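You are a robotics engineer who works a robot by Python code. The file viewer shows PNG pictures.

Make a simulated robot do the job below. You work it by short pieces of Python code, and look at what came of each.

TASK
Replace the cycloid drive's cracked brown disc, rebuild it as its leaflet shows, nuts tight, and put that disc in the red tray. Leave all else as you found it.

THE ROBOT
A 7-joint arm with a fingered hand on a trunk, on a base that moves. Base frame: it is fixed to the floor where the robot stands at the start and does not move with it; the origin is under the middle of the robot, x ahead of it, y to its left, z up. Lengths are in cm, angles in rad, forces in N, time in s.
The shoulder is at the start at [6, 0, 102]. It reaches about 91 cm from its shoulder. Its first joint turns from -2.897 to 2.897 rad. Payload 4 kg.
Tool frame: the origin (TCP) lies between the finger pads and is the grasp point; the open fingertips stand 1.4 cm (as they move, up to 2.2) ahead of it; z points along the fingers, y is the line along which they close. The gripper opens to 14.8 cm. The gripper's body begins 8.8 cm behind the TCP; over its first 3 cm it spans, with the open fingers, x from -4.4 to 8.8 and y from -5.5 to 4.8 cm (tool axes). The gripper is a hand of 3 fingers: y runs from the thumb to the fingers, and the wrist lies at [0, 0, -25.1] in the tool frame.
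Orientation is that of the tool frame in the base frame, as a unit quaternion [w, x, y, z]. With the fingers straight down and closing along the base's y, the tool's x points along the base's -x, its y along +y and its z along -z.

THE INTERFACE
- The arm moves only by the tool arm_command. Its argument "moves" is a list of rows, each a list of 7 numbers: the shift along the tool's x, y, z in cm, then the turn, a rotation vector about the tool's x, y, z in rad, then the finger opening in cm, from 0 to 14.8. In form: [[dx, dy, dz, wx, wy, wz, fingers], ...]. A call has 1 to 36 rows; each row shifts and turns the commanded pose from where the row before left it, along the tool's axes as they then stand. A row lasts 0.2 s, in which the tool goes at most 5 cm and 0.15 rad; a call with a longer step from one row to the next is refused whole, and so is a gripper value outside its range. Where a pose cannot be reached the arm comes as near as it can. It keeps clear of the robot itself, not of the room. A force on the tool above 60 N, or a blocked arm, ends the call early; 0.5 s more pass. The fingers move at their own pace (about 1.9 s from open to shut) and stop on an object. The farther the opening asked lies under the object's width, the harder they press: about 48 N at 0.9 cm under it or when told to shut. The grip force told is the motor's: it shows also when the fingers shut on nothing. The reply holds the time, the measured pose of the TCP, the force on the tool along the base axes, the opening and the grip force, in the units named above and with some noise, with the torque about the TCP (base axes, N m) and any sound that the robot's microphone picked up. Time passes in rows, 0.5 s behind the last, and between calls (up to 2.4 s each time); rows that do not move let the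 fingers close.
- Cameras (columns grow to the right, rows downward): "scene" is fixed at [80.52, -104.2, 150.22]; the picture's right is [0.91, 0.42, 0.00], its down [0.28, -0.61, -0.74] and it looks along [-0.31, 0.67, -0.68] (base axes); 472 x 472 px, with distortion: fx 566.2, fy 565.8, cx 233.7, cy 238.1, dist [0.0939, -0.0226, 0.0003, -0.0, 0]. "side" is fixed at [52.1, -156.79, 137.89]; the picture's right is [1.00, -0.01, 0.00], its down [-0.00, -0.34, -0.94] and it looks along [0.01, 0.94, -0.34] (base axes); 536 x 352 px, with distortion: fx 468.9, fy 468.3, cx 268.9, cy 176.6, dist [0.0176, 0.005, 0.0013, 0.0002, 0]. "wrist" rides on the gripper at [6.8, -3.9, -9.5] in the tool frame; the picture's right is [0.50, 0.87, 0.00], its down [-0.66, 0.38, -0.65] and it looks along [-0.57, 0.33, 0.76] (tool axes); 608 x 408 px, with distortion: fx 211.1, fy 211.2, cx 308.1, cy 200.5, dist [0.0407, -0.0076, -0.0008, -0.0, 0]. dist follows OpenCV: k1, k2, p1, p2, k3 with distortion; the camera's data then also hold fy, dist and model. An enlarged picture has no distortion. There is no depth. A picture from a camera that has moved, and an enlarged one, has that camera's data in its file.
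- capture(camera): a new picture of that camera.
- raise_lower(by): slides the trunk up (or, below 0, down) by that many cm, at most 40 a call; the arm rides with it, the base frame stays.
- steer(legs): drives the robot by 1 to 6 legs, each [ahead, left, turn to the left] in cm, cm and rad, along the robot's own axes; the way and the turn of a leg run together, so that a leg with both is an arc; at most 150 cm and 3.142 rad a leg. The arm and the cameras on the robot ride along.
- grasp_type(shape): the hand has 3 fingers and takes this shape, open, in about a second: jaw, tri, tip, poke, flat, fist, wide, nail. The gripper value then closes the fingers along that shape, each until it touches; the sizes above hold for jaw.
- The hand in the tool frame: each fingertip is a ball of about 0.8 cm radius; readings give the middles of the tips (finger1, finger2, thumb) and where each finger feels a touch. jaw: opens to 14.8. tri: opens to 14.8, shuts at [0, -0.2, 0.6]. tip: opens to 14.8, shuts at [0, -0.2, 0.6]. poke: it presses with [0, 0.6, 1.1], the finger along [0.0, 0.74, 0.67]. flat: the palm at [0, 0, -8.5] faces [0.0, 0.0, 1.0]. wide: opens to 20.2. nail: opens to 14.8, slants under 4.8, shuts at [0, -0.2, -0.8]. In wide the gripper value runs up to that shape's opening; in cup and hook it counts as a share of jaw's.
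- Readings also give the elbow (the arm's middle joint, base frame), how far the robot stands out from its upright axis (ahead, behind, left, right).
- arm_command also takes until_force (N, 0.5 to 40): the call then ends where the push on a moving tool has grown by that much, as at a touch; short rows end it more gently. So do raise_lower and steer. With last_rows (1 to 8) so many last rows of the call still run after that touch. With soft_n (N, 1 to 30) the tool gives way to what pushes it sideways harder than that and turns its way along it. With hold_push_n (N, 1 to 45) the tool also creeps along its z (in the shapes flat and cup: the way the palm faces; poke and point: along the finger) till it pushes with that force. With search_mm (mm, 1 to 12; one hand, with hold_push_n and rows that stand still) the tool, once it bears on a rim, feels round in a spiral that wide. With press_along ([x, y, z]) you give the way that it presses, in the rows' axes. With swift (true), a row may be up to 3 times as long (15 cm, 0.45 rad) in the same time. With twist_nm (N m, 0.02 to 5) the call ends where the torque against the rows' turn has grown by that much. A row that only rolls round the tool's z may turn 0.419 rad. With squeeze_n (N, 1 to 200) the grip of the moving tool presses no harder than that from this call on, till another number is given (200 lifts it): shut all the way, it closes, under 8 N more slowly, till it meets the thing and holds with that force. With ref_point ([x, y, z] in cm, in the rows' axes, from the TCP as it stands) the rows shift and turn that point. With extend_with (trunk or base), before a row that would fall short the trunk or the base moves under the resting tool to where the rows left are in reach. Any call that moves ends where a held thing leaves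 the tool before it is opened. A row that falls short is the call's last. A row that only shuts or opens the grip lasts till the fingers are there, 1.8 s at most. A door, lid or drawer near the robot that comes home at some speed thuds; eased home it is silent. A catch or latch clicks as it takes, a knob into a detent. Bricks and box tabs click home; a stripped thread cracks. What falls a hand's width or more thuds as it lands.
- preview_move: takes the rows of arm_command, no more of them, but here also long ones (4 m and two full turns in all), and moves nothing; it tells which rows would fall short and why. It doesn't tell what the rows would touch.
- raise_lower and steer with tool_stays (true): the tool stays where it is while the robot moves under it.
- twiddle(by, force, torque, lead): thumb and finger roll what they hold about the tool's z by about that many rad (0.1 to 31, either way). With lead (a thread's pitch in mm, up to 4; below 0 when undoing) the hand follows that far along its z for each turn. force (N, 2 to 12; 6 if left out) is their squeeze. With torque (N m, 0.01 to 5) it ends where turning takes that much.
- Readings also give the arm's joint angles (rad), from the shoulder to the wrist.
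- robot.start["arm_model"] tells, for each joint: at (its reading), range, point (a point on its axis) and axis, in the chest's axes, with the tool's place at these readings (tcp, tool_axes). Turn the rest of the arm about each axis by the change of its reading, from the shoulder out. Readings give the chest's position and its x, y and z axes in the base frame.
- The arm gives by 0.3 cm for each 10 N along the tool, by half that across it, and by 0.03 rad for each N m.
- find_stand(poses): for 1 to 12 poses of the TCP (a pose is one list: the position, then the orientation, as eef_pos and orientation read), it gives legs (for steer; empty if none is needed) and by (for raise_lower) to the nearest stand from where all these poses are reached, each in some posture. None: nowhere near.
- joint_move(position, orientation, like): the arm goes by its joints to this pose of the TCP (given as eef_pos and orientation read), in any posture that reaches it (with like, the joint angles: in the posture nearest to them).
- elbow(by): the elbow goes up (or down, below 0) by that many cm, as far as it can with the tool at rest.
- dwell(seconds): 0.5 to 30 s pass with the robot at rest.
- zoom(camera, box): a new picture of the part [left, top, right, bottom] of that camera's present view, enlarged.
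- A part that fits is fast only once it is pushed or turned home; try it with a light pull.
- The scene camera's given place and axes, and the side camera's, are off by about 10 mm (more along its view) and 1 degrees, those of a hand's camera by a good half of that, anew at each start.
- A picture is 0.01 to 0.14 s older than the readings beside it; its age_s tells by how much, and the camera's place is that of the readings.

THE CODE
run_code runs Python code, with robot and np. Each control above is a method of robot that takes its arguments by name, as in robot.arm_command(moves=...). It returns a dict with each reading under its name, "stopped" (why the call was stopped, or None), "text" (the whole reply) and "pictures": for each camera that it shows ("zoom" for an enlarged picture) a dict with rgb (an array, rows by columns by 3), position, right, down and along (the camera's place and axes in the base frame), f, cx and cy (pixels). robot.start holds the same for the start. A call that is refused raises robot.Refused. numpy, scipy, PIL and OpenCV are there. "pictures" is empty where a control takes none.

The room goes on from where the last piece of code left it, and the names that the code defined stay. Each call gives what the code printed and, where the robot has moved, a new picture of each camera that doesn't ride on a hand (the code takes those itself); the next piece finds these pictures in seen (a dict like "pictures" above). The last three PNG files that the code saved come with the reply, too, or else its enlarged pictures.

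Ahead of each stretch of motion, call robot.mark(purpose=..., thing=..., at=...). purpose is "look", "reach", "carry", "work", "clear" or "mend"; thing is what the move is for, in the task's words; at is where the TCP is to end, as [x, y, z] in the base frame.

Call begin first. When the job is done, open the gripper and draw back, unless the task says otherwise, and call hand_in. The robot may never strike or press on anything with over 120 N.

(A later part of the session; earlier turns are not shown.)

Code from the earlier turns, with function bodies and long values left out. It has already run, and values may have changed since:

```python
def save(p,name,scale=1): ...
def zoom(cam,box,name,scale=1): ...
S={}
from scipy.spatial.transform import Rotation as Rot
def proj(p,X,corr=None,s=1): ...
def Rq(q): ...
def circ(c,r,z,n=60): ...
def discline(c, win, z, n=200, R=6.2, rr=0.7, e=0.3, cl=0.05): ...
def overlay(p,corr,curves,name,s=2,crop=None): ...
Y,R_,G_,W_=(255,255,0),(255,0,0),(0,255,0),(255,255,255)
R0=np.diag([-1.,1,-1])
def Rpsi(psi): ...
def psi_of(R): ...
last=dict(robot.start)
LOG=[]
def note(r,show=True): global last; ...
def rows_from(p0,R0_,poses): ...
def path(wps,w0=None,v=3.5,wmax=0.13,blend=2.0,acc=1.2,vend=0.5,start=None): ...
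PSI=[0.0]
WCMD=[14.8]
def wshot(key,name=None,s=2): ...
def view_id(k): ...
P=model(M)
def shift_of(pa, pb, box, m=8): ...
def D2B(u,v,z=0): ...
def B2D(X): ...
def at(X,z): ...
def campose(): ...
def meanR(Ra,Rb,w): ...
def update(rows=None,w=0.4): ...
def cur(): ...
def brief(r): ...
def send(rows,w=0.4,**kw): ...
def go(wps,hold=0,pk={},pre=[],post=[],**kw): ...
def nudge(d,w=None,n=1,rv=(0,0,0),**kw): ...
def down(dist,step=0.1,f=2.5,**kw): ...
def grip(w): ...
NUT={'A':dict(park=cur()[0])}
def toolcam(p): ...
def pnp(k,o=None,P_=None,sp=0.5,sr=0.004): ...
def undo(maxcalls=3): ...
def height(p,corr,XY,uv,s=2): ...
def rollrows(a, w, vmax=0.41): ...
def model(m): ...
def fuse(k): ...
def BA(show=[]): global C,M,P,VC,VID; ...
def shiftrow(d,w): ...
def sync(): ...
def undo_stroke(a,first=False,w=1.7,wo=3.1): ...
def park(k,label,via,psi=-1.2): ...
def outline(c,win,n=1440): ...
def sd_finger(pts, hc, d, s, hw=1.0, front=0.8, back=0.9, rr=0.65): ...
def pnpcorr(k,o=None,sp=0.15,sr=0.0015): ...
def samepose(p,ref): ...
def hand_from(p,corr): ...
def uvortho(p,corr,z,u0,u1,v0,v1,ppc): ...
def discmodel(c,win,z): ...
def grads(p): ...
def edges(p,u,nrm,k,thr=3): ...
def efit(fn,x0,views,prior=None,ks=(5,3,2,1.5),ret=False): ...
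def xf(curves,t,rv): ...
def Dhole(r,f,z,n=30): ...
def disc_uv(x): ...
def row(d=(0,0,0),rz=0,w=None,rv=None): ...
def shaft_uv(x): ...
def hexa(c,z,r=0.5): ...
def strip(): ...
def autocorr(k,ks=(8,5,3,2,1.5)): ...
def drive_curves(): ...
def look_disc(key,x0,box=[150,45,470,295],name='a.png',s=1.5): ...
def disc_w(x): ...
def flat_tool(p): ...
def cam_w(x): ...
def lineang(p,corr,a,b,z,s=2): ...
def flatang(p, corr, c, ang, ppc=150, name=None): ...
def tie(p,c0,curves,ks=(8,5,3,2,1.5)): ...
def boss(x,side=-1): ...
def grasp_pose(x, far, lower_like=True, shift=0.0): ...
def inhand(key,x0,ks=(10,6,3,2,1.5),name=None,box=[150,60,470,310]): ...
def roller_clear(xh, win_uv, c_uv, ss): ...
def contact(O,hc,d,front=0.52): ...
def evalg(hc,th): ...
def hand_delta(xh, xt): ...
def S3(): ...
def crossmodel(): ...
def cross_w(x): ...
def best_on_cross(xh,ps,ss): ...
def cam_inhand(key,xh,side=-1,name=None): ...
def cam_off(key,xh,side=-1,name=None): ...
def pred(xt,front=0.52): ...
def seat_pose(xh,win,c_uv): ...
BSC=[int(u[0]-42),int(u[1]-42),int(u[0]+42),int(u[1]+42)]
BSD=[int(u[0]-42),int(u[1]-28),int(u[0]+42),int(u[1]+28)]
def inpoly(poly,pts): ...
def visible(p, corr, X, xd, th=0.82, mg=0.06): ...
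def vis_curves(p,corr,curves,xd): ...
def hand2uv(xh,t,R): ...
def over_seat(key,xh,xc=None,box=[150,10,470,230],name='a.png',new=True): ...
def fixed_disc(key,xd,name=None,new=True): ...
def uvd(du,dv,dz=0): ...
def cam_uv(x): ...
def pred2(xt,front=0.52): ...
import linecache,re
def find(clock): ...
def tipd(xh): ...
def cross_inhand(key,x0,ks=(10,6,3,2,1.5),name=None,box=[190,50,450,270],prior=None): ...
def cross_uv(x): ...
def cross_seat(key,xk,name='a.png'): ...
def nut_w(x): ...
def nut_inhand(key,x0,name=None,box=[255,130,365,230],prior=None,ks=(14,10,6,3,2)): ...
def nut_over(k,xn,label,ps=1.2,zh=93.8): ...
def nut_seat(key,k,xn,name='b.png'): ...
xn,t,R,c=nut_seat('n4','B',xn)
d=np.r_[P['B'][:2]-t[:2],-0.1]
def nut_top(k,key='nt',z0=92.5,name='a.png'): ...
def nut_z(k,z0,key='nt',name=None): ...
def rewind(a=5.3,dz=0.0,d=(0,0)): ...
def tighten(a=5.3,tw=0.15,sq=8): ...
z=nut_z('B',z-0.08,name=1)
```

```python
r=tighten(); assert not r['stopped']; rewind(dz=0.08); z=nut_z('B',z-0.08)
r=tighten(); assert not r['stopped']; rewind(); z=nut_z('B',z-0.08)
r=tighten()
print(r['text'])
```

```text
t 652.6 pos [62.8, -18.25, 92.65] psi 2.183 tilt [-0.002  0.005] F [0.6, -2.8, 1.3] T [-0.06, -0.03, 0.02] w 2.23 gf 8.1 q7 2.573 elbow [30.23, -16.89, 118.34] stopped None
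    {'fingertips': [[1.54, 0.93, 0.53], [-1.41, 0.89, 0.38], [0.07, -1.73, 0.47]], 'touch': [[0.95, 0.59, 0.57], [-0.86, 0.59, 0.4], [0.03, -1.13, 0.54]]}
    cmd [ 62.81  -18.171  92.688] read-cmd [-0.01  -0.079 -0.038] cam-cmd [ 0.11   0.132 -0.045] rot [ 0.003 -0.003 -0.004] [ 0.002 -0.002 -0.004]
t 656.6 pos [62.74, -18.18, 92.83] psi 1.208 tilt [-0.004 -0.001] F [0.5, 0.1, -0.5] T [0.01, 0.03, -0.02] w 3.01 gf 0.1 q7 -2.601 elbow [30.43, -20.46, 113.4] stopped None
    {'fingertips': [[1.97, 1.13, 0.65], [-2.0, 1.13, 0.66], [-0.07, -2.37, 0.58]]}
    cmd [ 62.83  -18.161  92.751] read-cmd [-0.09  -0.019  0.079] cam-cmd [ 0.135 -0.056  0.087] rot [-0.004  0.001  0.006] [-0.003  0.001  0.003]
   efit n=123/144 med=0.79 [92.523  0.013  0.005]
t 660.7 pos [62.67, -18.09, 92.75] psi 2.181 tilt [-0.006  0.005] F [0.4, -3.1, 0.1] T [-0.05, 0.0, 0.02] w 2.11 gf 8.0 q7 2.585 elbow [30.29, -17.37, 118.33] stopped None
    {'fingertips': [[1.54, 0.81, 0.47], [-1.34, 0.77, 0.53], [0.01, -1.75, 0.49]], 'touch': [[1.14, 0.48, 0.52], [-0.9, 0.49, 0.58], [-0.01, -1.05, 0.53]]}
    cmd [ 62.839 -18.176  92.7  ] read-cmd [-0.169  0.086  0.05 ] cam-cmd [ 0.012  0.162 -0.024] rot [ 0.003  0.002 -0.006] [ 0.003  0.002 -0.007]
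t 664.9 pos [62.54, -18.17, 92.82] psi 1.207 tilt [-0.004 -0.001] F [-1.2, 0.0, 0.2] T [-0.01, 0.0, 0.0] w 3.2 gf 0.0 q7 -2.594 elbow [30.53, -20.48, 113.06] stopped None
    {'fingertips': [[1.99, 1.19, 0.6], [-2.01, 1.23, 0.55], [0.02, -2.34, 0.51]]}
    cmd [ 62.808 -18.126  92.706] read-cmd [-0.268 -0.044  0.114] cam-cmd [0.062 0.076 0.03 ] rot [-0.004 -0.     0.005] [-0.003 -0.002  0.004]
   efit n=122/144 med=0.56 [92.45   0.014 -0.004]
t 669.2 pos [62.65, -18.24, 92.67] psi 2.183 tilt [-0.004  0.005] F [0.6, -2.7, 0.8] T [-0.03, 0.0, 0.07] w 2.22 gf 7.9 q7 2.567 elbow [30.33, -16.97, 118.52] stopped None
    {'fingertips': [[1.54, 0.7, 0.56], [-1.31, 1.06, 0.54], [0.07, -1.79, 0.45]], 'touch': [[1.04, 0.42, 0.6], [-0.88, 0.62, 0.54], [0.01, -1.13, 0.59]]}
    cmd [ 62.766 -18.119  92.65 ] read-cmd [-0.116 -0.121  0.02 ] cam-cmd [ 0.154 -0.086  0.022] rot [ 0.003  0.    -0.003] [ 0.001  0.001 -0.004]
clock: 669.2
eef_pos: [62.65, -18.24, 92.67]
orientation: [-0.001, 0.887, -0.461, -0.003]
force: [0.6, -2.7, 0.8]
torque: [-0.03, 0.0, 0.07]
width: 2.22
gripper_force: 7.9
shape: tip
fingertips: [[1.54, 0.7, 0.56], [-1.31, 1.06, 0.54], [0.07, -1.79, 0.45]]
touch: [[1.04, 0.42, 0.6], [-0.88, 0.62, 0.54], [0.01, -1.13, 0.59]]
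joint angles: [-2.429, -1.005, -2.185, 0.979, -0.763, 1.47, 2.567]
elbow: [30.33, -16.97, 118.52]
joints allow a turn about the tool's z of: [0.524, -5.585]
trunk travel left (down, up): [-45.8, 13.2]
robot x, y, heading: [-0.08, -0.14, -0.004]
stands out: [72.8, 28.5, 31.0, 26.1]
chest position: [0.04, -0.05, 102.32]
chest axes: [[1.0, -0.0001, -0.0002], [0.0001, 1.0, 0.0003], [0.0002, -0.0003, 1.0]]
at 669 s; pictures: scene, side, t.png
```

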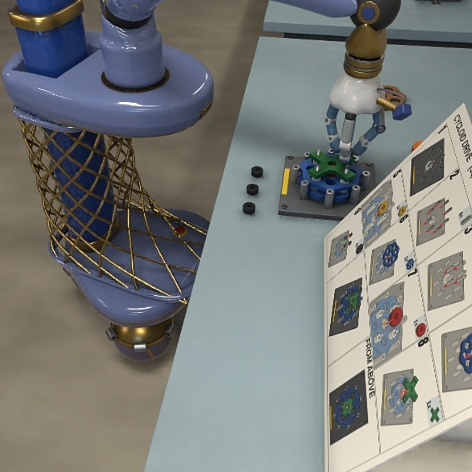

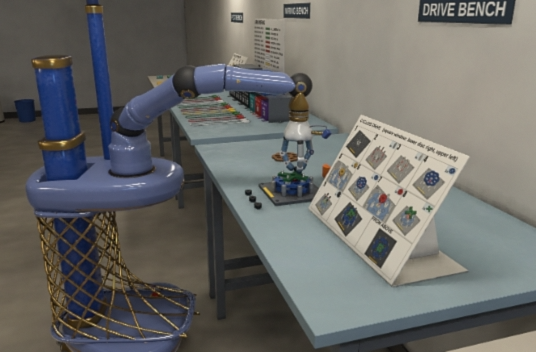

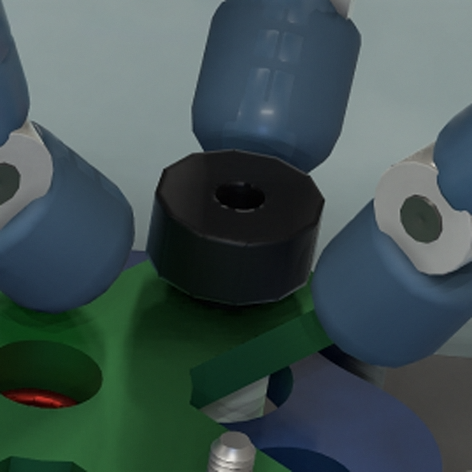

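```python
def nut_angle(key,z_in,name=None,n=12):
    # angle of the nut's corners in the base frame, mod 2pi/n, from the wrist camera
    S[key]=zoom('wrist',[270,160,350,232],'t.png'); FT=flat_tool(S[key])
    x=efit(nut_w,[0,0,z_in],[(FT,C[2])],prior=[1,1,0.01],ks=(16,10,6,4))
    a=np.linspace(0,2*np.pi,360,endpoint=False); X=np.c_[x[0]+1.124*np.cos(a),x[1]+1.124*np.sin(a),np.full(360,x[2])]
    U=proj(FT,X,C[2]); U2=proj(FT,X+0.01*np.c_[np.cos(a),np.sin(a),0*a],C[2]); N=U2-U; sc=np.linalg.norm(N,axis=1)/0.01; N/=np.linalg.norm(N,axis=1,keepdims=True)
    E,v=edges(FT,U,N,7,thr=1.5); dr=((E-U)*N).sum(1)/sc
    out={}
    for m in (10,11,12,13,14):
        A=np.c_[np.ones(360),np.cos(a),np.sin(a),np.cos(2*a),np.sin(2*a),np.cos(m*a),np.sin(m*a)][v]; co=np.linalg.lstsq(A,dr[v],rcond=None)[0]; out[m]=(np.hypot(co[5],co[6]),np.arctan2(co[6],co[5])/m)
    ps=psi_of(Rq(last['orientation'])); print('   amp',{m:round(o[0],3) for m,o in out.items()},'in hand %.3f'%out[n][1],'base %.3f'%((out[n][1]+ps)%(2*np.pi/n)))
    if name: save(S[key],name,1)
    return out[n][1],ps,x
rewind(2.12); z=nut_z('B',92.37,name=1); _=nut_angle('na',z-last['eef_pos'][2],'c.png')
```

```text
t 671.9 pos [62.73, -18.19, 92.79] psi -1.975 tilt [-0.002 -0.001] F [-0.6, 0.4, -0.4] T [0.03, 0.01, -0.02] w 2.98 gf 0.1 q7 0.538 elbow [30.16, -19.42, 115.84] stopped None
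    {'fingertips': [[2.02, 1.08, 0.54], [-1.95, 1.13, 0.57], [0.01, -2.28, 0.58]]}
    cmd [ 62.774 -18.161  92.658] read-cmd [-0.044 -0.029  0.132] cam-cmd [-0.108  0.138  0.016] rot [-0.004 -0.003  0.003] [-0.003 -0.003  0.003]
   efit n=39/144 med=0.60 [92.363  0.011 -0.001]
   efit n=68/72 med=0.86 [ 0.161  0.219 -0.367]
   amp {10: np.float64(0.003), 11: np.float64(0.003), 12: np.float64(0.009), 13: np.float64(0.001), 14: np.float64(0.003)} in hand -0.006 base 0.113
at 672 s; pictures: scene, side, b.png, t.png, c.png
```

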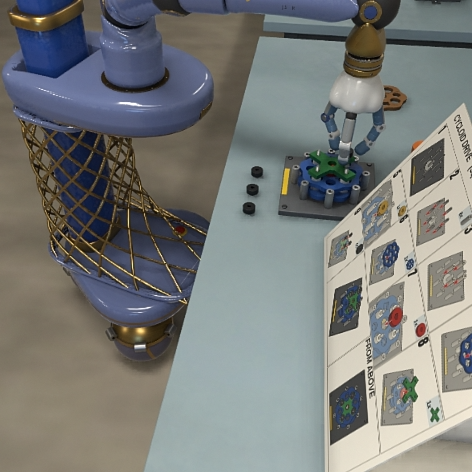

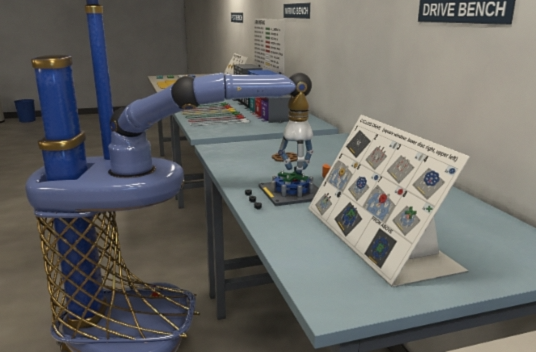

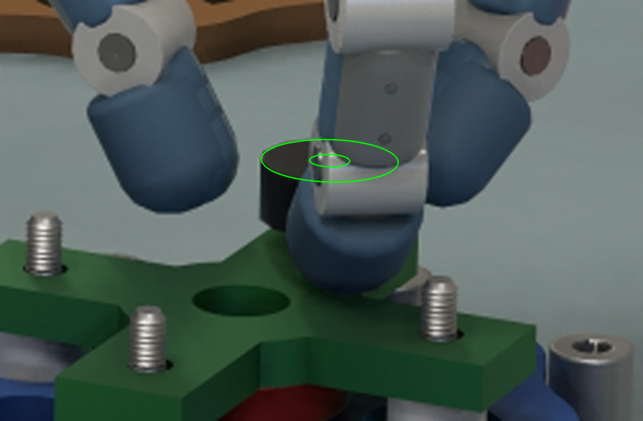

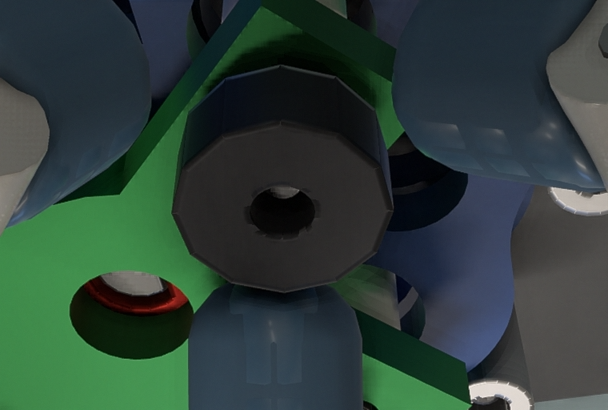

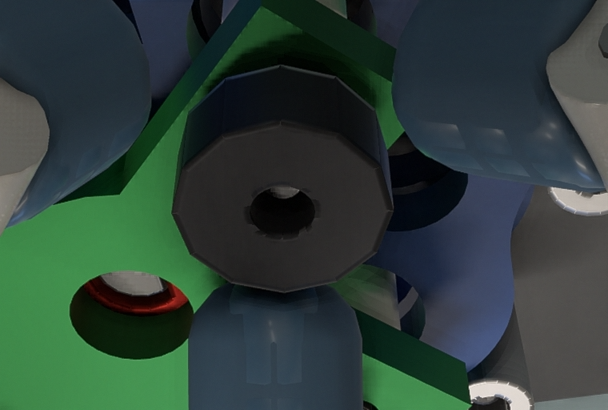

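```python
Rf=cur()[1]@R0.T
send(row(Rf@np.array([0.12,0.12,-0.12]))+grip(1.5)+row(w=1.5)*2,squeeze_n=16)
a0=nut_angle('na',-0.28)
r=send([[0,0,0,0,0,0.1,1.5]]*16,twist_nm=0.2); print(r['text'])
a1=nut_angle('na',-0.28,'c.png')
```

```text
t 673.6 pos [62.78, -18.31, 92.56] psi -1.979 tilt [-0.003  0.001] F [-0.32, -0.87, 0.19] T [-0.01, -0.03, -0.02] w 1.92 gf 11.3 q7 0.538 elbow [30.38, -19.62, 115.76] stopped None
    {'fingertips': [[1.5, 0.94, 0.44], [-1.48, 0.67, 0.47], [0.0, -1.68, 0.53]], 'touch': [[1.09, 0.67, 0.51], [-0.89, 0.64, 0.48], [0.07, -1.17, 0.55]]}
    cmd [ 62.806 -18.296  92.568] read-cmd [-0.026 -0.014 -0.008] cam-cmd [-0.132 -0.06  -0.113] rot [-0.001 -0.    -0.002] [-0.001  0.001 -0.003]
   efit n=56/72 med=0.62 [-0.127  0.042 -0.077]
   amp {10: np.float64(0.002), 11: np.float64(0.005), 12: np.float64(0.008), 13: np.float64(0.006), 14: np.float64(0.004)} in hand -0.018 base 0.097
t 676.9 pos [62.78, -18.44, 92.51] psi -2.867 tilt [-0.008  0.001] F [-0.8, -0.8, -0.2] T [0.02, 0.0, 0.19] w 1.83 gf 16.1 q7 1.393 elbow [30.46, -18.58, 116.83] stopped stopped in row 10: the torque grew by the amount asked; the commanded pose is now the measured one
    {'fingertips': [[1.4, 0.75, 0.52], [-1.48, 0.8, 0.45], [0.0, -1.68, 0.53]], 'touch': [[0.97, 0.63, 0.49], [-1.0, 0.56, 0.53], [0.11, -1.16, 0.55]]}
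    cam tcp [ 62.922 -18.147  92.601]
clock: 676.9
eef_pos: [62.78, -18.44, 92.51]
orientation: [-0.001, 0.991, 0.137, -0.004]
force: [-0.8, -0.8, -0.2]
torque: [0.02, 0.0, 0.19]
width: 1.83
gripper_force: 16.1
shape: tip
fingertips: [[1.4, 0.75, 0.52], [-1.48, 0.8, 0.45], [0.0, -1.68, 0.53]]
touch: [[0.97, 0.63, 0.49], [-1.0, 0.56, 0.53], [0.11, -1.16, 0.55]]
joint angles: [-2.384, -1.084, -1.995, 0.972, -0.935, 1.541, 1.393]
elbow: [30.46, -18.58, 116.83]
joints allow a turn about the tool's z of: [1.745, -4.363]
trunk travel left (down, up): [-45.8, 13.2]
robot x, y, heading: [-0.08, -0.14, -0.004]
stands out: [70.9, 28.5, 31.0, 26.7]
chest position: [0.03, -0.02, 102.33]
chest axes: [[1.0, 0.0, -0.0001], [0.0, 1.0, 0.0], [0.0001, 0.0, 1.0]]
stopped in row 10: the torque grew by the amount asked; the commanded pose is now the measured one
   efit n=57/72 med=0.92 [ 0.152  0.096 -0.282]
   amp {10: np.float64(0.003), 11: np.float64(0.004), 12: np.float64(0.015), 13: np.float64(0.007), 14: np.float64(0.009)} in hand -0.179 base 0.095
at 677 s; pictures: scene, side, t.png, c.png
```

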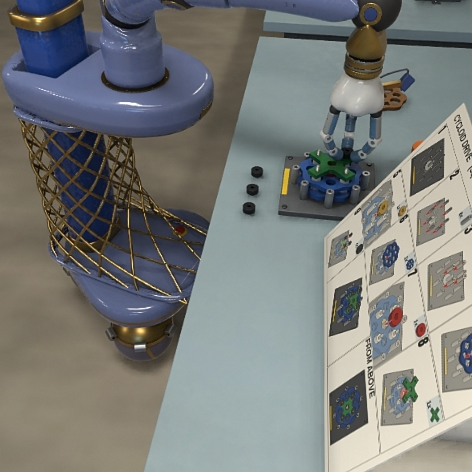

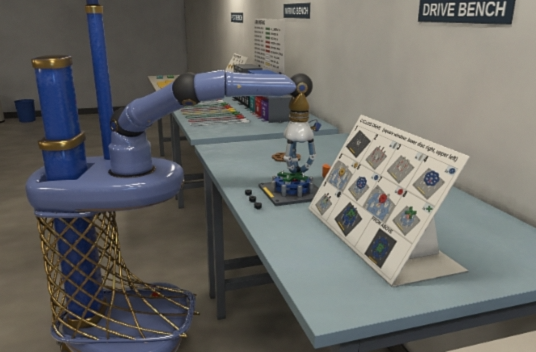

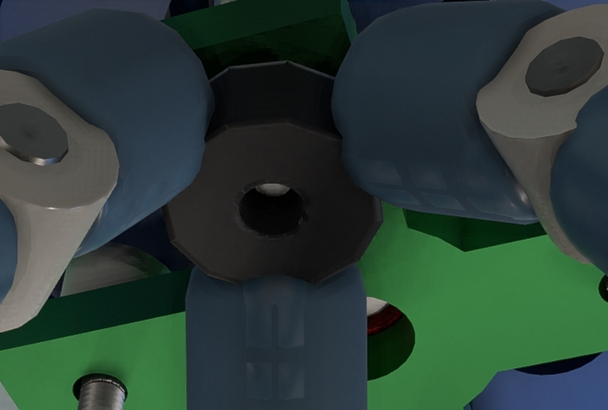

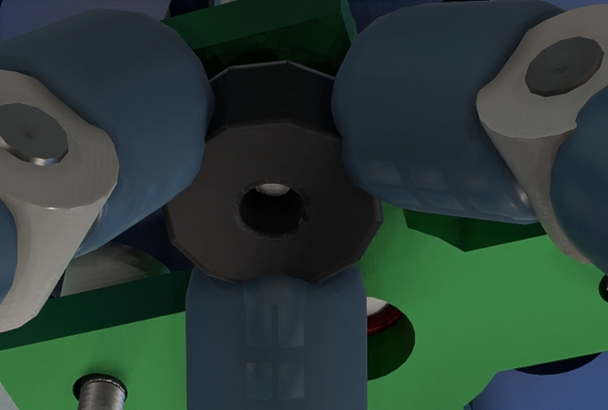

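```python
send(grip(1.0)+row(w=1.0)*3,squeeze_n=24); print(last.get('mean torque'),[k for k in last])
a1=nut_angle('na',-0.28)
r=send([[0,0,0,0,0,0.05,1.0]]*4+[[0,0,0,0,0,0,1.0]]*2,twist_nm=0.15); print(r['stopped'])
a2=nut_angle('na',-0.28,'c.png')
```

```text
t 677.9 pos [62.78, -18.42, 92.48] psi -2.867 tilt [-0.008  0.001] F [-0.23, 0.25, -0.13] T [0.01, -0.02, 0.23] w 1.86 gf 24.5 q7 1.391 elbow [30.46, -18.58, 116.83] stopped None
    {'fingertips': [[1.35, 0.78, 0.5], [-1.48, 0.8, 0.45], [0.02, -1.42, 0.5]], 'touch': [[1.07, 0.66, 0.45], [-1.03, 0.5, 0.54], [-0.1, -1.04, 0.46]]}
    cmd [ 62.851 -18.293  92.555] read-cmd [-0.071 -0.127 -0.075] cam-cmd [0.064 0.169 0.018] rot [-0.001 -0.001 -0.001] [0.    0.001 0.001]
None ['stopped', 'text', 'clock', 'eef_pos', 'orientation', 'force', 'mean force', 'torque', 'width', 'gripper_force', 'shape', 'fingertips', 'touch', 'joint angles', 'elbow', "joints allow a turn about the tool's z of", 'trunk travel left (down, up)', 'robot x, y, heading', 'stands out', 'chest position', 'chest axes', 'pictures']
   efit n=53/72 med=1.24 [ 0.173  0.124 -0.278]
   amp {10: np.float64(0.005), 11: np.float64(0.008), 12: np.float64(0.018), 13: np.float64(0.011), 14: np.float64(0.006)} in hand -0.159 base 0.116
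t 679.2 pos [62.77, -18.41, 92.48] psi -3.060 tilt [-0.01   0.004] F [-1.25, -0.42, 0.36] T [0.01, -0.02, 0.26] w 1.92 gf 24.3 q7 1.578 elbow [30.5, -18.17, 116.91] stopped None
    {'fingertips': [[1.36, 0.76, 0.48], [-1.37, 0.84, 0.46], [0.02, -1.42, 0.5]], 'touch': [[0.96, 0.57, 0.54], [-0.99, 0.5, 0.54], [0.11, -1.08, 0.48]]}
    cmd [ 62.85  -18.285  92.544] read-cmd [-0.08  -0.125 -0.064] cam-cmd [-0.014  0.249 -0.034] rot [0.002 0.001 0.007] [0.001 0.002 0.008]
None
   efit n=48/72 med=1.04 [ 0.162  0.157 -0.28 ]
   amp {10: np.float64(0.005), 11: np.float64(0.006), 12: np.float64(0.009), 13: np.float64(0.006), 14: np.float64(0.013)} in hand -0.166 base 0.439
at 679 s; pictures: scene, side, t.png, c.png
```

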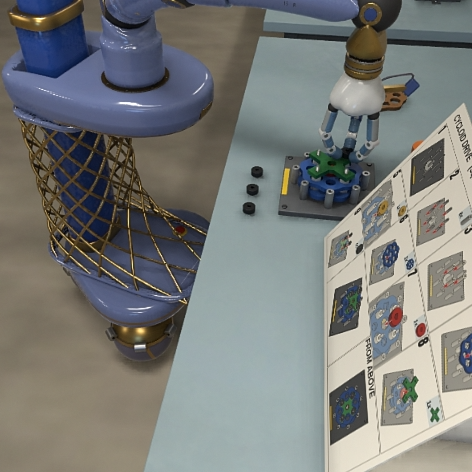

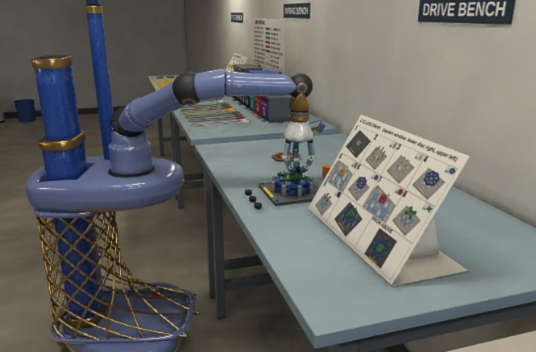

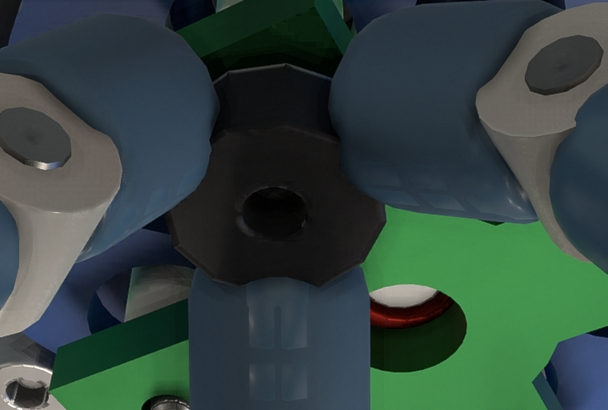

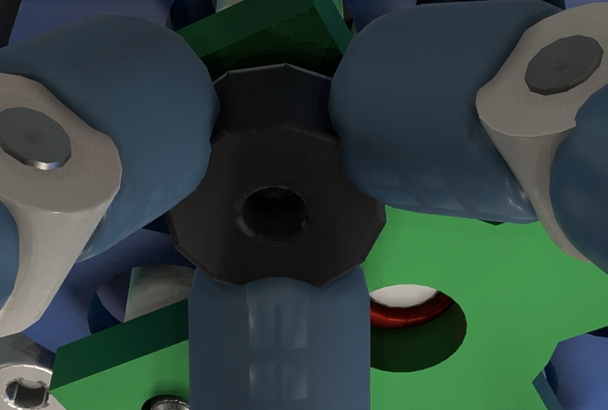

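```python
print([k for k in S][:60])
z=nut_z('B',92.35,name=1)
for k in list(S)[:40]:
    p_=S[k]
    if isinstance(p_,dict) and 'position' in p_:
        cam='scene' if abs(p_['position'][0]-80.5)<1 else 'side' if abs(p_['position'][1]+156.8)<1 else 'wrist'
        if cam!='wrist':
            u=proj(p_,np.array([P[q] for q in 'ABCD']),C[0 if cam=='scene' else 1]); h,w=p_['rgb'].shape[:2]
            print(k,cam,round(p_['f']),((u>0)&(u<[w,h])).all(1))
```

```text
['sc_drive', 'sd_drive', 'sc_spare', 'wr_drive', 'wr_spare', 'sd_both', 'sc_hand0', 'sd_hand0', 'wr0', 'wr1', 'wr_1d', 'wr_1t', 'sd_hand1', 'wr2', 'wr_2d', 'sc_hand2', 'sd_hand2', 'wr_2hand', 'wr_3d', 'sd_3', 'wr_4d', 'sd_4', 'wr_5d', 'sd_5', 'wr_6d', 'sd_6', 'sd_7', 'wr_8d', 'sc_8', 'wr_9d', 'sd_10', 'wr_10d', 'sd_10z', 'sc_10z', 'sd_11z', 'wr_12d', 'sd_12z', 'sd_13z', 'wr_14d', 'sd_a', 'sd_b', 'wr_15d', 'wr_16d', 'sd_c', 'wr_17d', 'sc_17', 'wr_18d', 'wr_19d', 'wr_20d', 'sc_20', 'sd_20', 'wr_20c', 'wr_21d', 'wr_22d', 'wr_23d', 'wr_24d', 'sc_b', 'wr_25d', 'sc_up', 'wr_26d']
   efit n=88/144 med=0.79 [92.361  0.008  0.   ]
sc_drive scene 2481 [ True  True  True  True]
sd_drive side 2786 [ True  True  True  True]
sc_spare scene 3401 [False False False False]
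sd_both side 2286 [ True  True  True  True]
sc_hand0 scene 2081 [False False False False]
sd_hand0 side 2347 [False False False False]
sd_hand1 side 2054 [False False False False]
sc_hand2 scene 2686 [ True  True  True  True]
sd_hand2 side 2742 [ True  True  True  True]
sd_3 side 2742 [ True  True  True  True]
sd_4 side 2742 [ True  True  True  True]
sd_5 side 2742 [ True  True  True  True]
sd_6 side 2742 [ True  True  True  True]
sd_7 side 2742 [ True False  True False]
sc_8 scene 2679 [ True False  True False]
sd_10 side 2742 [ True  True  True  True]
sd_10z side 5483 [ True  True  True  True]
sc_10z scene 3851 [ True  True  True  True]
sd_11z side 5483 [ True  True  True  True]
sd_12z side 5483 [ True  True  True  True]
sd_13z side 5483 [ True  True  True  True]
sd_a side 5483 [ True  True  True  True]
at 679 s; pictures: t.png, a.png, b.png
```

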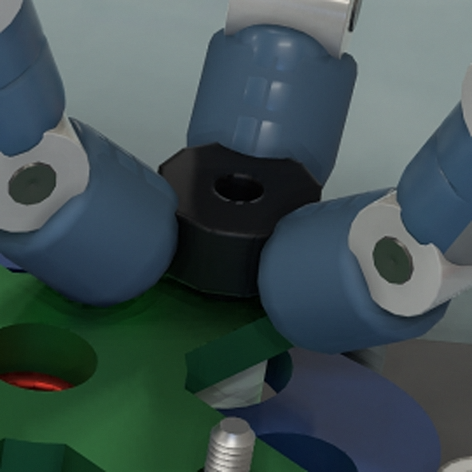

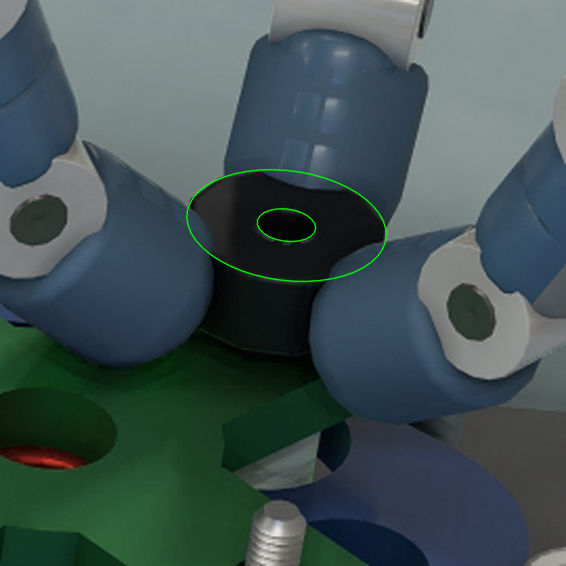

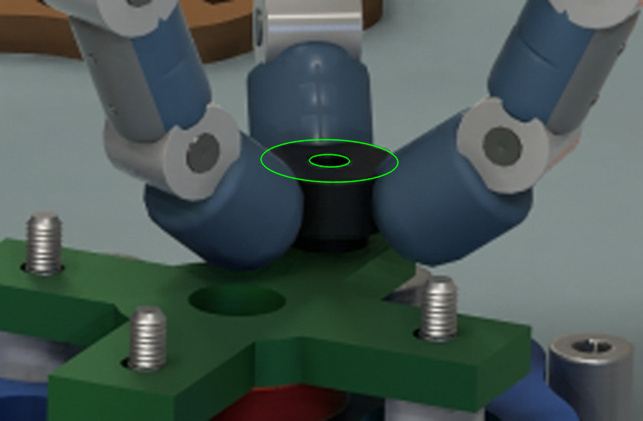

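```python
def nut_fit(k,views,z0=92.36):
    cu=lambda x:[circ(P[k]+np.r_[x[1:3],0],1.124,x[0],48),circ(P[k]+np.r_[x[1:3],0],0.33,x[0],24)]
    return efit(cu,[z0,0,0],views,prior=[1,0.01,0.01],ks=(4,3,2))
for k in 'ABCD':
    print(k); nut_fit(k,[(S['sc_drive'],C[0]),(S['sd_drive'],C[1])]); nut_fit(k,[(S['sc_hand2'],C[0]),(S['sd_hand2'],C[1])]); nut_fit(k,[(S['sc_10z'],C[0]),(S['sd_10z'],C[1])])
for i in range(2):
    S['q1']=zoom('scene',BSC,'t.png'); S['q2']=zoom('side',BSD,'t.png'); nut_fit('B',[(S['q1'],C[0]),(S['q2'],C[1])])
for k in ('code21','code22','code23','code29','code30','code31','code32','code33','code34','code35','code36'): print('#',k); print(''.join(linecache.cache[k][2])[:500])
for i in range(3,20): print(i,LOG[i]['clock'],LOG[i]['torque'],LOG[i].get('fingers rolled'),LOG[i]['stopped'])
```

```text
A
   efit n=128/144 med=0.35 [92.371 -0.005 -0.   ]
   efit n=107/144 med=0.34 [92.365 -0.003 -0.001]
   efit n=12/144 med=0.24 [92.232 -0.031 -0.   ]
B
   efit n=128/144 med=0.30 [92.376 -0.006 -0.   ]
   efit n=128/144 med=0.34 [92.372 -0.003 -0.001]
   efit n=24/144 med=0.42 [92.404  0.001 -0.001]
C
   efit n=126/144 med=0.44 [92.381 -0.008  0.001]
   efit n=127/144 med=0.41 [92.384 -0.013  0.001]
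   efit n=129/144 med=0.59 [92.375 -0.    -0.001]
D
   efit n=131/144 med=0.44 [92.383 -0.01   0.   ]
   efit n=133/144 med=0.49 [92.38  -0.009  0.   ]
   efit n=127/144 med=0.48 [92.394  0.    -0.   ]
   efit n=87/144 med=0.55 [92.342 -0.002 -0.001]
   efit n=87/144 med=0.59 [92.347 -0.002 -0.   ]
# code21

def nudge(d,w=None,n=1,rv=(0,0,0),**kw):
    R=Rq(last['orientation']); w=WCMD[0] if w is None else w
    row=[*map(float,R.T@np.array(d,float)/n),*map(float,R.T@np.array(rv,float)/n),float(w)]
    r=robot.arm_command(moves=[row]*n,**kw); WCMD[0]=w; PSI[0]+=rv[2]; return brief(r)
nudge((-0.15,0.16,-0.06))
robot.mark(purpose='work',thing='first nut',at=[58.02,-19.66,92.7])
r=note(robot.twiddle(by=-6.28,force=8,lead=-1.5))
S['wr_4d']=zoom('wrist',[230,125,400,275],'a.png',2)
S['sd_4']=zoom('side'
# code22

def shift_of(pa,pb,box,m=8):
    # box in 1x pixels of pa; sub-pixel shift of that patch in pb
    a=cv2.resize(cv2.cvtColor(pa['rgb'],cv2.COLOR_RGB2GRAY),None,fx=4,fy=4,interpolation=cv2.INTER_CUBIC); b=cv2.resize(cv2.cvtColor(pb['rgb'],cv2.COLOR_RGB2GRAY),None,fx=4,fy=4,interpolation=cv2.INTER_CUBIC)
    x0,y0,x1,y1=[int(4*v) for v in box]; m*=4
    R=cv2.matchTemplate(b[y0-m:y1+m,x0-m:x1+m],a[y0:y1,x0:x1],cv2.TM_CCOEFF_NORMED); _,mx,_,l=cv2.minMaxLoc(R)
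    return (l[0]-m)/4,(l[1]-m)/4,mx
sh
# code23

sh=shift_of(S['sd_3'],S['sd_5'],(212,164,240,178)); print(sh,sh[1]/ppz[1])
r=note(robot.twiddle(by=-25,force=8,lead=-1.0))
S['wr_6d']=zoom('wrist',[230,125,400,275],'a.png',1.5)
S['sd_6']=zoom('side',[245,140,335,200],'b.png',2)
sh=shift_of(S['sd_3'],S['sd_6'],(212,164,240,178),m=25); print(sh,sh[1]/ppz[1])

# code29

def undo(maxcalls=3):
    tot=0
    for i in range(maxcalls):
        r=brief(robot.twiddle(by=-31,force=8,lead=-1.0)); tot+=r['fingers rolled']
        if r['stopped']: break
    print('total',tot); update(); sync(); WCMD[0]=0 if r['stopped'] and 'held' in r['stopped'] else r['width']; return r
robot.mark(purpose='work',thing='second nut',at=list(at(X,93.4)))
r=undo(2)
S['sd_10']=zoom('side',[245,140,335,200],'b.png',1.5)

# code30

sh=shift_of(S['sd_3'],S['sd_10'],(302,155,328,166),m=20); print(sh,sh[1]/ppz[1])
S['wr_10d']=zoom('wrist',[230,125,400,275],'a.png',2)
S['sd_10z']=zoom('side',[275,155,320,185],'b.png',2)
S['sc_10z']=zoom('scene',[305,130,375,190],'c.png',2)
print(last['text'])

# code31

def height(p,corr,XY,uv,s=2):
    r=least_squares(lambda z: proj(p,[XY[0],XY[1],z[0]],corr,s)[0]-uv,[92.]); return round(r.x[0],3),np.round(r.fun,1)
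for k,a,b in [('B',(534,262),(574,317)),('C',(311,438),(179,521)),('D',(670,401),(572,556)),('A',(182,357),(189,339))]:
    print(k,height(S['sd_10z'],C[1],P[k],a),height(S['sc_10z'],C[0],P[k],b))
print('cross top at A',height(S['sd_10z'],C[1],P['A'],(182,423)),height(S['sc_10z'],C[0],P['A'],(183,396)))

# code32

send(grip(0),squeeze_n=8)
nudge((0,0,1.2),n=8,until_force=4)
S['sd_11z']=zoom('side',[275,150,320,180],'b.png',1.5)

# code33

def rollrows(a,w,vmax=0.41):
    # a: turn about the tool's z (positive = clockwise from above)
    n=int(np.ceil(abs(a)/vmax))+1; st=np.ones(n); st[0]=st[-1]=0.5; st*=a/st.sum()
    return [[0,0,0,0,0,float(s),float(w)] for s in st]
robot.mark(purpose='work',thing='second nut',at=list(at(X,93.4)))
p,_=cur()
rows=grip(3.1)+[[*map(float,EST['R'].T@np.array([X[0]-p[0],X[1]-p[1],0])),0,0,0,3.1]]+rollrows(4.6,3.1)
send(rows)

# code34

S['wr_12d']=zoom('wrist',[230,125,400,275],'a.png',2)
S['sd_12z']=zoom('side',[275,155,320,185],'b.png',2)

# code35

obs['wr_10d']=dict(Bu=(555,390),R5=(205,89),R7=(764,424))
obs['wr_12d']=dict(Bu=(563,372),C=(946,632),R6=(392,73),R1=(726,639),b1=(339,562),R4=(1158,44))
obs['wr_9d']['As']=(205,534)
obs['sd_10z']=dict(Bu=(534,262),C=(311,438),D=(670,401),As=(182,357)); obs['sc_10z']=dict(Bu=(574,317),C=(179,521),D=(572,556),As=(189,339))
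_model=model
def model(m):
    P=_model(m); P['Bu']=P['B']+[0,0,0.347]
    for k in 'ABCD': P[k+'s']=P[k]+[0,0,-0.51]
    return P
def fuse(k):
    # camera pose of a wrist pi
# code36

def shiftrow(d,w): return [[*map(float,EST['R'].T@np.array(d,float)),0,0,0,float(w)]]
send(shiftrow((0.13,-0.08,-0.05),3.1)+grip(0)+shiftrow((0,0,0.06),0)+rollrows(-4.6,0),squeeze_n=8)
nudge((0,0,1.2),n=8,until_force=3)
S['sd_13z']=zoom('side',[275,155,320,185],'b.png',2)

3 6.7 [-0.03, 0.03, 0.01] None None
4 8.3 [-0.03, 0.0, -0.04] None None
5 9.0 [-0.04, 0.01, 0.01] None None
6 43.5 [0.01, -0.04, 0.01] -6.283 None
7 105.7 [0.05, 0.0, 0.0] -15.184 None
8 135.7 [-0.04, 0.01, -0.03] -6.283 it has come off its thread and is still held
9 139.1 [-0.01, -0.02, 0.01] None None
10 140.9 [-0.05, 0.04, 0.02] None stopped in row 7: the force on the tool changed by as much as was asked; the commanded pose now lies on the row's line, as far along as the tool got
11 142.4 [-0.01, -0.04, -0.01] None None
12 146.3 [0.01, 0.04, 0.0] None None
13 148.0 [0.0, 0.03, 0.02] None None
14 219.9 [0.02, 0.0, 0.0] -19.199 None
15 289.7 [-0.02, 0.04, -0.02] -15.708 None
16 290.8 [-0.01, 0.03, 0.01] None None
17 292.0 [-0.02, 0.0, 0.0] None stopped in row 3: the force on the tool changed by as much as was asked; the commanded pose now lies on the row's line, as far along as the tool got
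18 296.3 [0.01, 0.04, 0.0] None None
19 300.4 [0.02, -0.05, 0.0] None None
at 679 s; pictures: t.png
```

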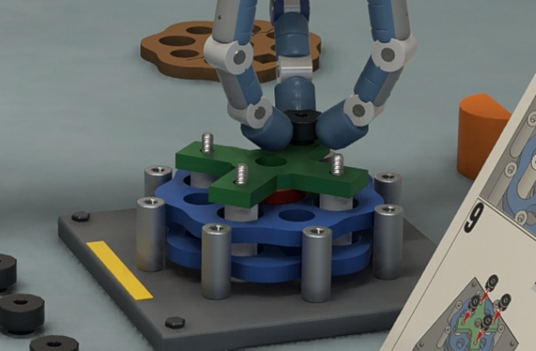

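```python
def fetch(k,prev,label,ps):
    p,R=cur(); X=NUT[k]['now']; ps0=PSI[0]
    robot.mark(purpose='clear',thing=prev,at=[float(p[0]),float(p[1]),95.0])
    send(grip(3.6),squeeze_n=8)
    robot.mark(purpose='reach',thing=label,at=[float(X[0]),float(X[1]),86.55])
    v=p[:2]-X[:2]; v/=np.linalg.norm(v); f=lambda a:ps0+(ps-ps0)*a
    go([(at(p,95.3),f(0.12),3.6),(at(X[:2]+3*v,94.6),f(0.68),3.6),(at(X,90.5),f(0.93),3.6),(at(X,88.0),ps,3.6)],pk=dict(v=3.0,acc=0.9,vend=0.4,blend=1.5,wmax=0.145))
    x=nut_inhand('n1',[0,0,86.3-last['eef_pos'][2]],'a.png',prior=[1,1,0.02]); return x
def take(x):
    Rf=cur()[1]@R0.T; d=Rf@np.array([x[0],x[1],0]); h=-x[2]-0.25
    send(row(d*0.6+[0,0,-0.42*h])+row(d*0.4+[0,0,-0.35*h])+row((0,0,-0.16*h))+row((0,0,-0.07*h)),until_force=3)
    send(grip(1.7)*3,squeeze_n=8)
    return nut_inhand('n2',[0,0,-0.25],'a.png',prior=[1,1,0.02])
x=fetch('C','first nut','second nut',-1.0)
S['q1']=zoom('scene',BSC,'b.png',1.3); S['q2']=zoom('side',BSD,'c.png',1.3); nut_fit('B',[(S['q1'],C[0]),(S['q2'],C[1])])
```

```text
t 680.4 pos [62.76, -18.41, 92.5] psi -3.068 tilt [-0.008  0.004] F [-0.53, 0.12, 0.18] T [-0.01, 0.02, 0.01] w 3.72 gf 0.1 q7 1.585 elbow [30.5, -18.17, 116.91] stopped None
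    {'fingertips': [[2.17, 1.3, 0.6], [-2.13, 1.26, 0.59], [0.03, -2.55, 0.56]]}
    cmd [ 62.831 -18.26   92.524] read-cmd [-0.071 -0.15  -0.024] cam-cmd [-0.09   0.071  0.015] rot [ 0.002 -0.001 -0.004] [-0.001 -0.001 -0.004]
t 684.4 pos [48.92, -28.06, 87.9] psi -1.002 tilt [0.002 0.004] F [-0.5, -0.6, -0.3] T [0.0, -0.02, 0.03] w 3.69 gf 0.0 q7 -0.422 elbow [16.48, -29.5, 115.09] stopped None
    {'fingertips': [[2.17, 1.3, 0.6], [-2.13, 1.26, 0.59], [0.03, -2.55, 0.56]]}
    cmd [ 48.968 -28.119  88.   ] read-cmd [-0.048  0.059 -0.1  ] cam-cmd [-0.137  0.134 -0.2  ] rot [ 0.004 -0.002 -0.002] [ 0.004 -0.004 -0.002]
   efit n=60/72 med=0.58 [ 0.214  0.043 -1.598]
   efit n=132/144 med=0.34 [92.374  0.001 -0.001]
at 684 s; pictures: scene, side, a.png, b.png, c.png
```

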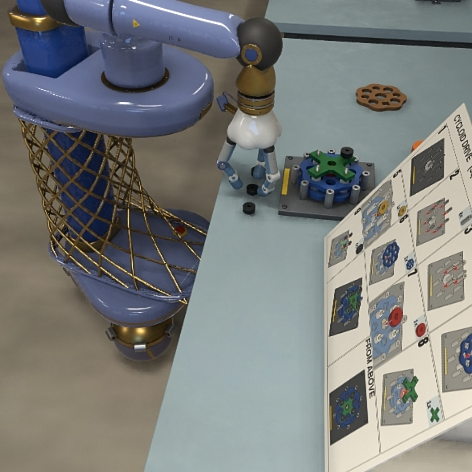

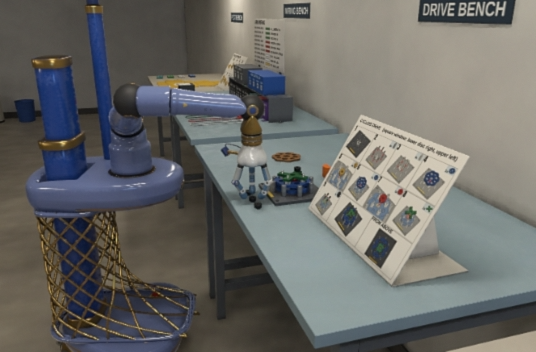

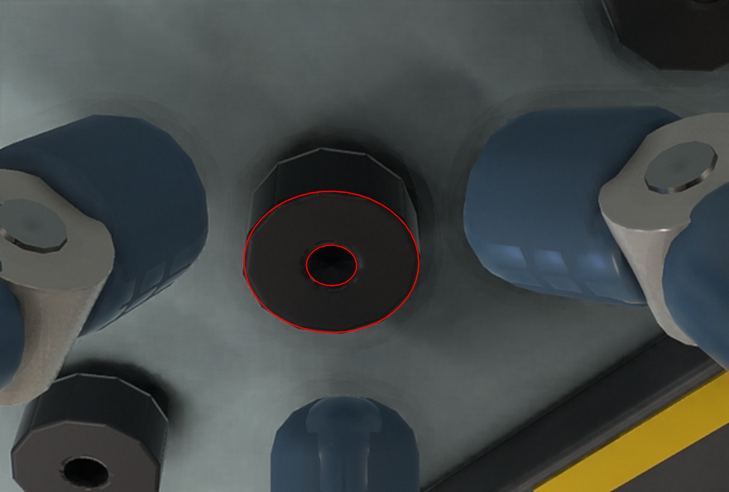

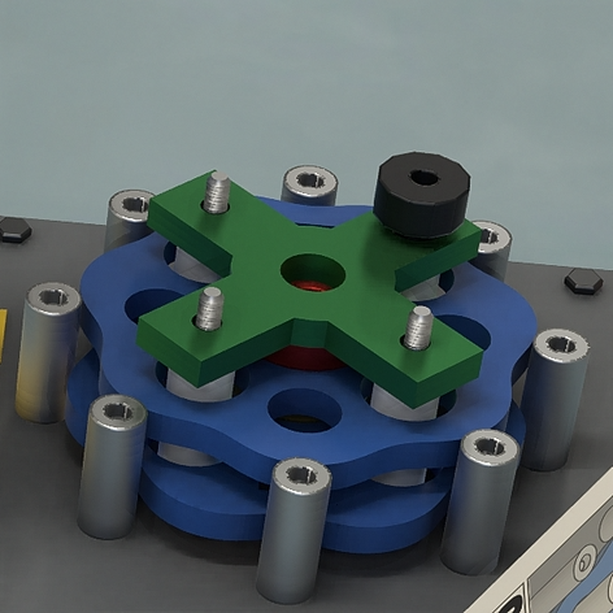

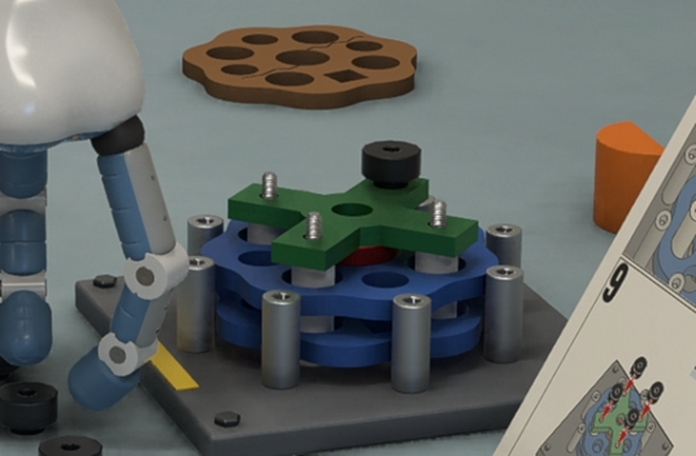

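```python
xn=take(x)
def nut_over(k,xn,label,ps=1.28,zh=93.8):
    X=P[k][:2]-Rot.from_rotvec([0,0,ps]).apply([xn[0],xn[1],0])[:2]; p,R=cur(); ps0=PSI[0]; f=lambda a:ps0+(ps-ps0)*a
    robot.mark(purpose='carry',thing=label,at=[float(X[0]),float(X[1]),93.0])
    v=X-p[:2]; v/=np.linalg.norm(v); w=WCMD[0]
    go([(at(p[:2],89.5),f(0.1),w),(at(p[:2]+2*v,95.4),f(0.45),w),(at(X,95.3),f(0.95),w),(at(X,zh),ps,w)],pk=dict(v=3.0,acc=0.9,vend=0.3,blend=1.5,wmax=0.145))
nut_over('C',xn,'second nut')
xn,t,R,c=nut_seat('n3','C',xn)
```

```text
t 685.5 pos [49.05, -28.29, 86.63] psi -1.006 tilt [0.002 0.004] F [-0.2, 0.8, 0.0] T [-0.03, 0.03, -0.01] w 3.69 gf 0.0 q7 -0.421 elbow [16.19, -29.86, 114.65] stopped None
    {'fingertips': [[2.17, 1.3, 0.6], [-2.13, 1.26, 0.59], [0.03, -2.55, 0.56]]}
    cmd [ 49.082 -28.237  86.592] read-cmd [-0.032 -0.053  0.038] cam-cmd [-0.08  -0.033  0.083] rot [ 0.002 -0.001 -0.005] [ 0.004 -0.003 -0.003]
t 686.8 pos [49.05, -28.3, 86.63] psi -1.006 tilt [0.002 0.004] F [0.1, 0.1, -0.21] T [0.0, 0.02, -0.05] w 2.3 gf 7.7 q7 -0.419 elbow [16.56, -29.65, 114.61] stopped None
    {'fingertips': [[1.54, 0.89, 0.53], [-1.47, 0.75, 0.48], [-0.01, -1.71, 0.48]], 'touch': [[1.02, 0.49, 0.47], [-0.93, 0.65, 0.49], [-0.08, -1.18, 0.64]]}
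    cmd [ 49.06  -28.254  86.617] read-cmd [-0.01  -0.046  0.013] cam-cmd [-0.057 -0.031  0.062] rot [ 0.001 -0.    -0.004] [ 0.002 -0.002 -0.002]
   efit n=59/72 med=0.74 [ 0.077  0.139 -0.251]
t 691.3 pos [59.7, -24.55, 93.78] psi 1.280 tilt [-0.002 -0.004] F [-0.1, -0.6, -1.8] T [-0.01, 0.01, -0.02] w 2.25 gf 7.8 q7 -2.768 elbow [27.52, -23.71, 113.74] stopped None
    {'fingertips': [[1.54, 0.89, 0.53], [-1.47, 0.75, 0.48], [-0.01, -1.71, 0.48]], 'touch': [[1.16, 0.59, 0.53], [-0.92, 0.6, 0.46], [-0.06, -1.08, 0.47]]}
    cmd [ 59.652 -24.497  93.8  ] read-cmd [ 0.048 -0.053 -0.02 ] cam-cmd [ 0.264 -0.022  0.011] rot [-0.004  0.002 -0.   ] [-0.005  0.    -0.   ]
   efit n=55/72 med=0.49 [ 0.009  0.124 -0.248]
   efit n=173/522 med=0.33 [ 0.075 -0.061  0.169 -0.    -0.    -0.001]
   wrist: hand [ 59.724 -24.487  93.628] nut-stud [ 0.067 -0.061] top 93.37995532275504
at 691 s; pictures: scene, side, b.png, t.png, a.png
```

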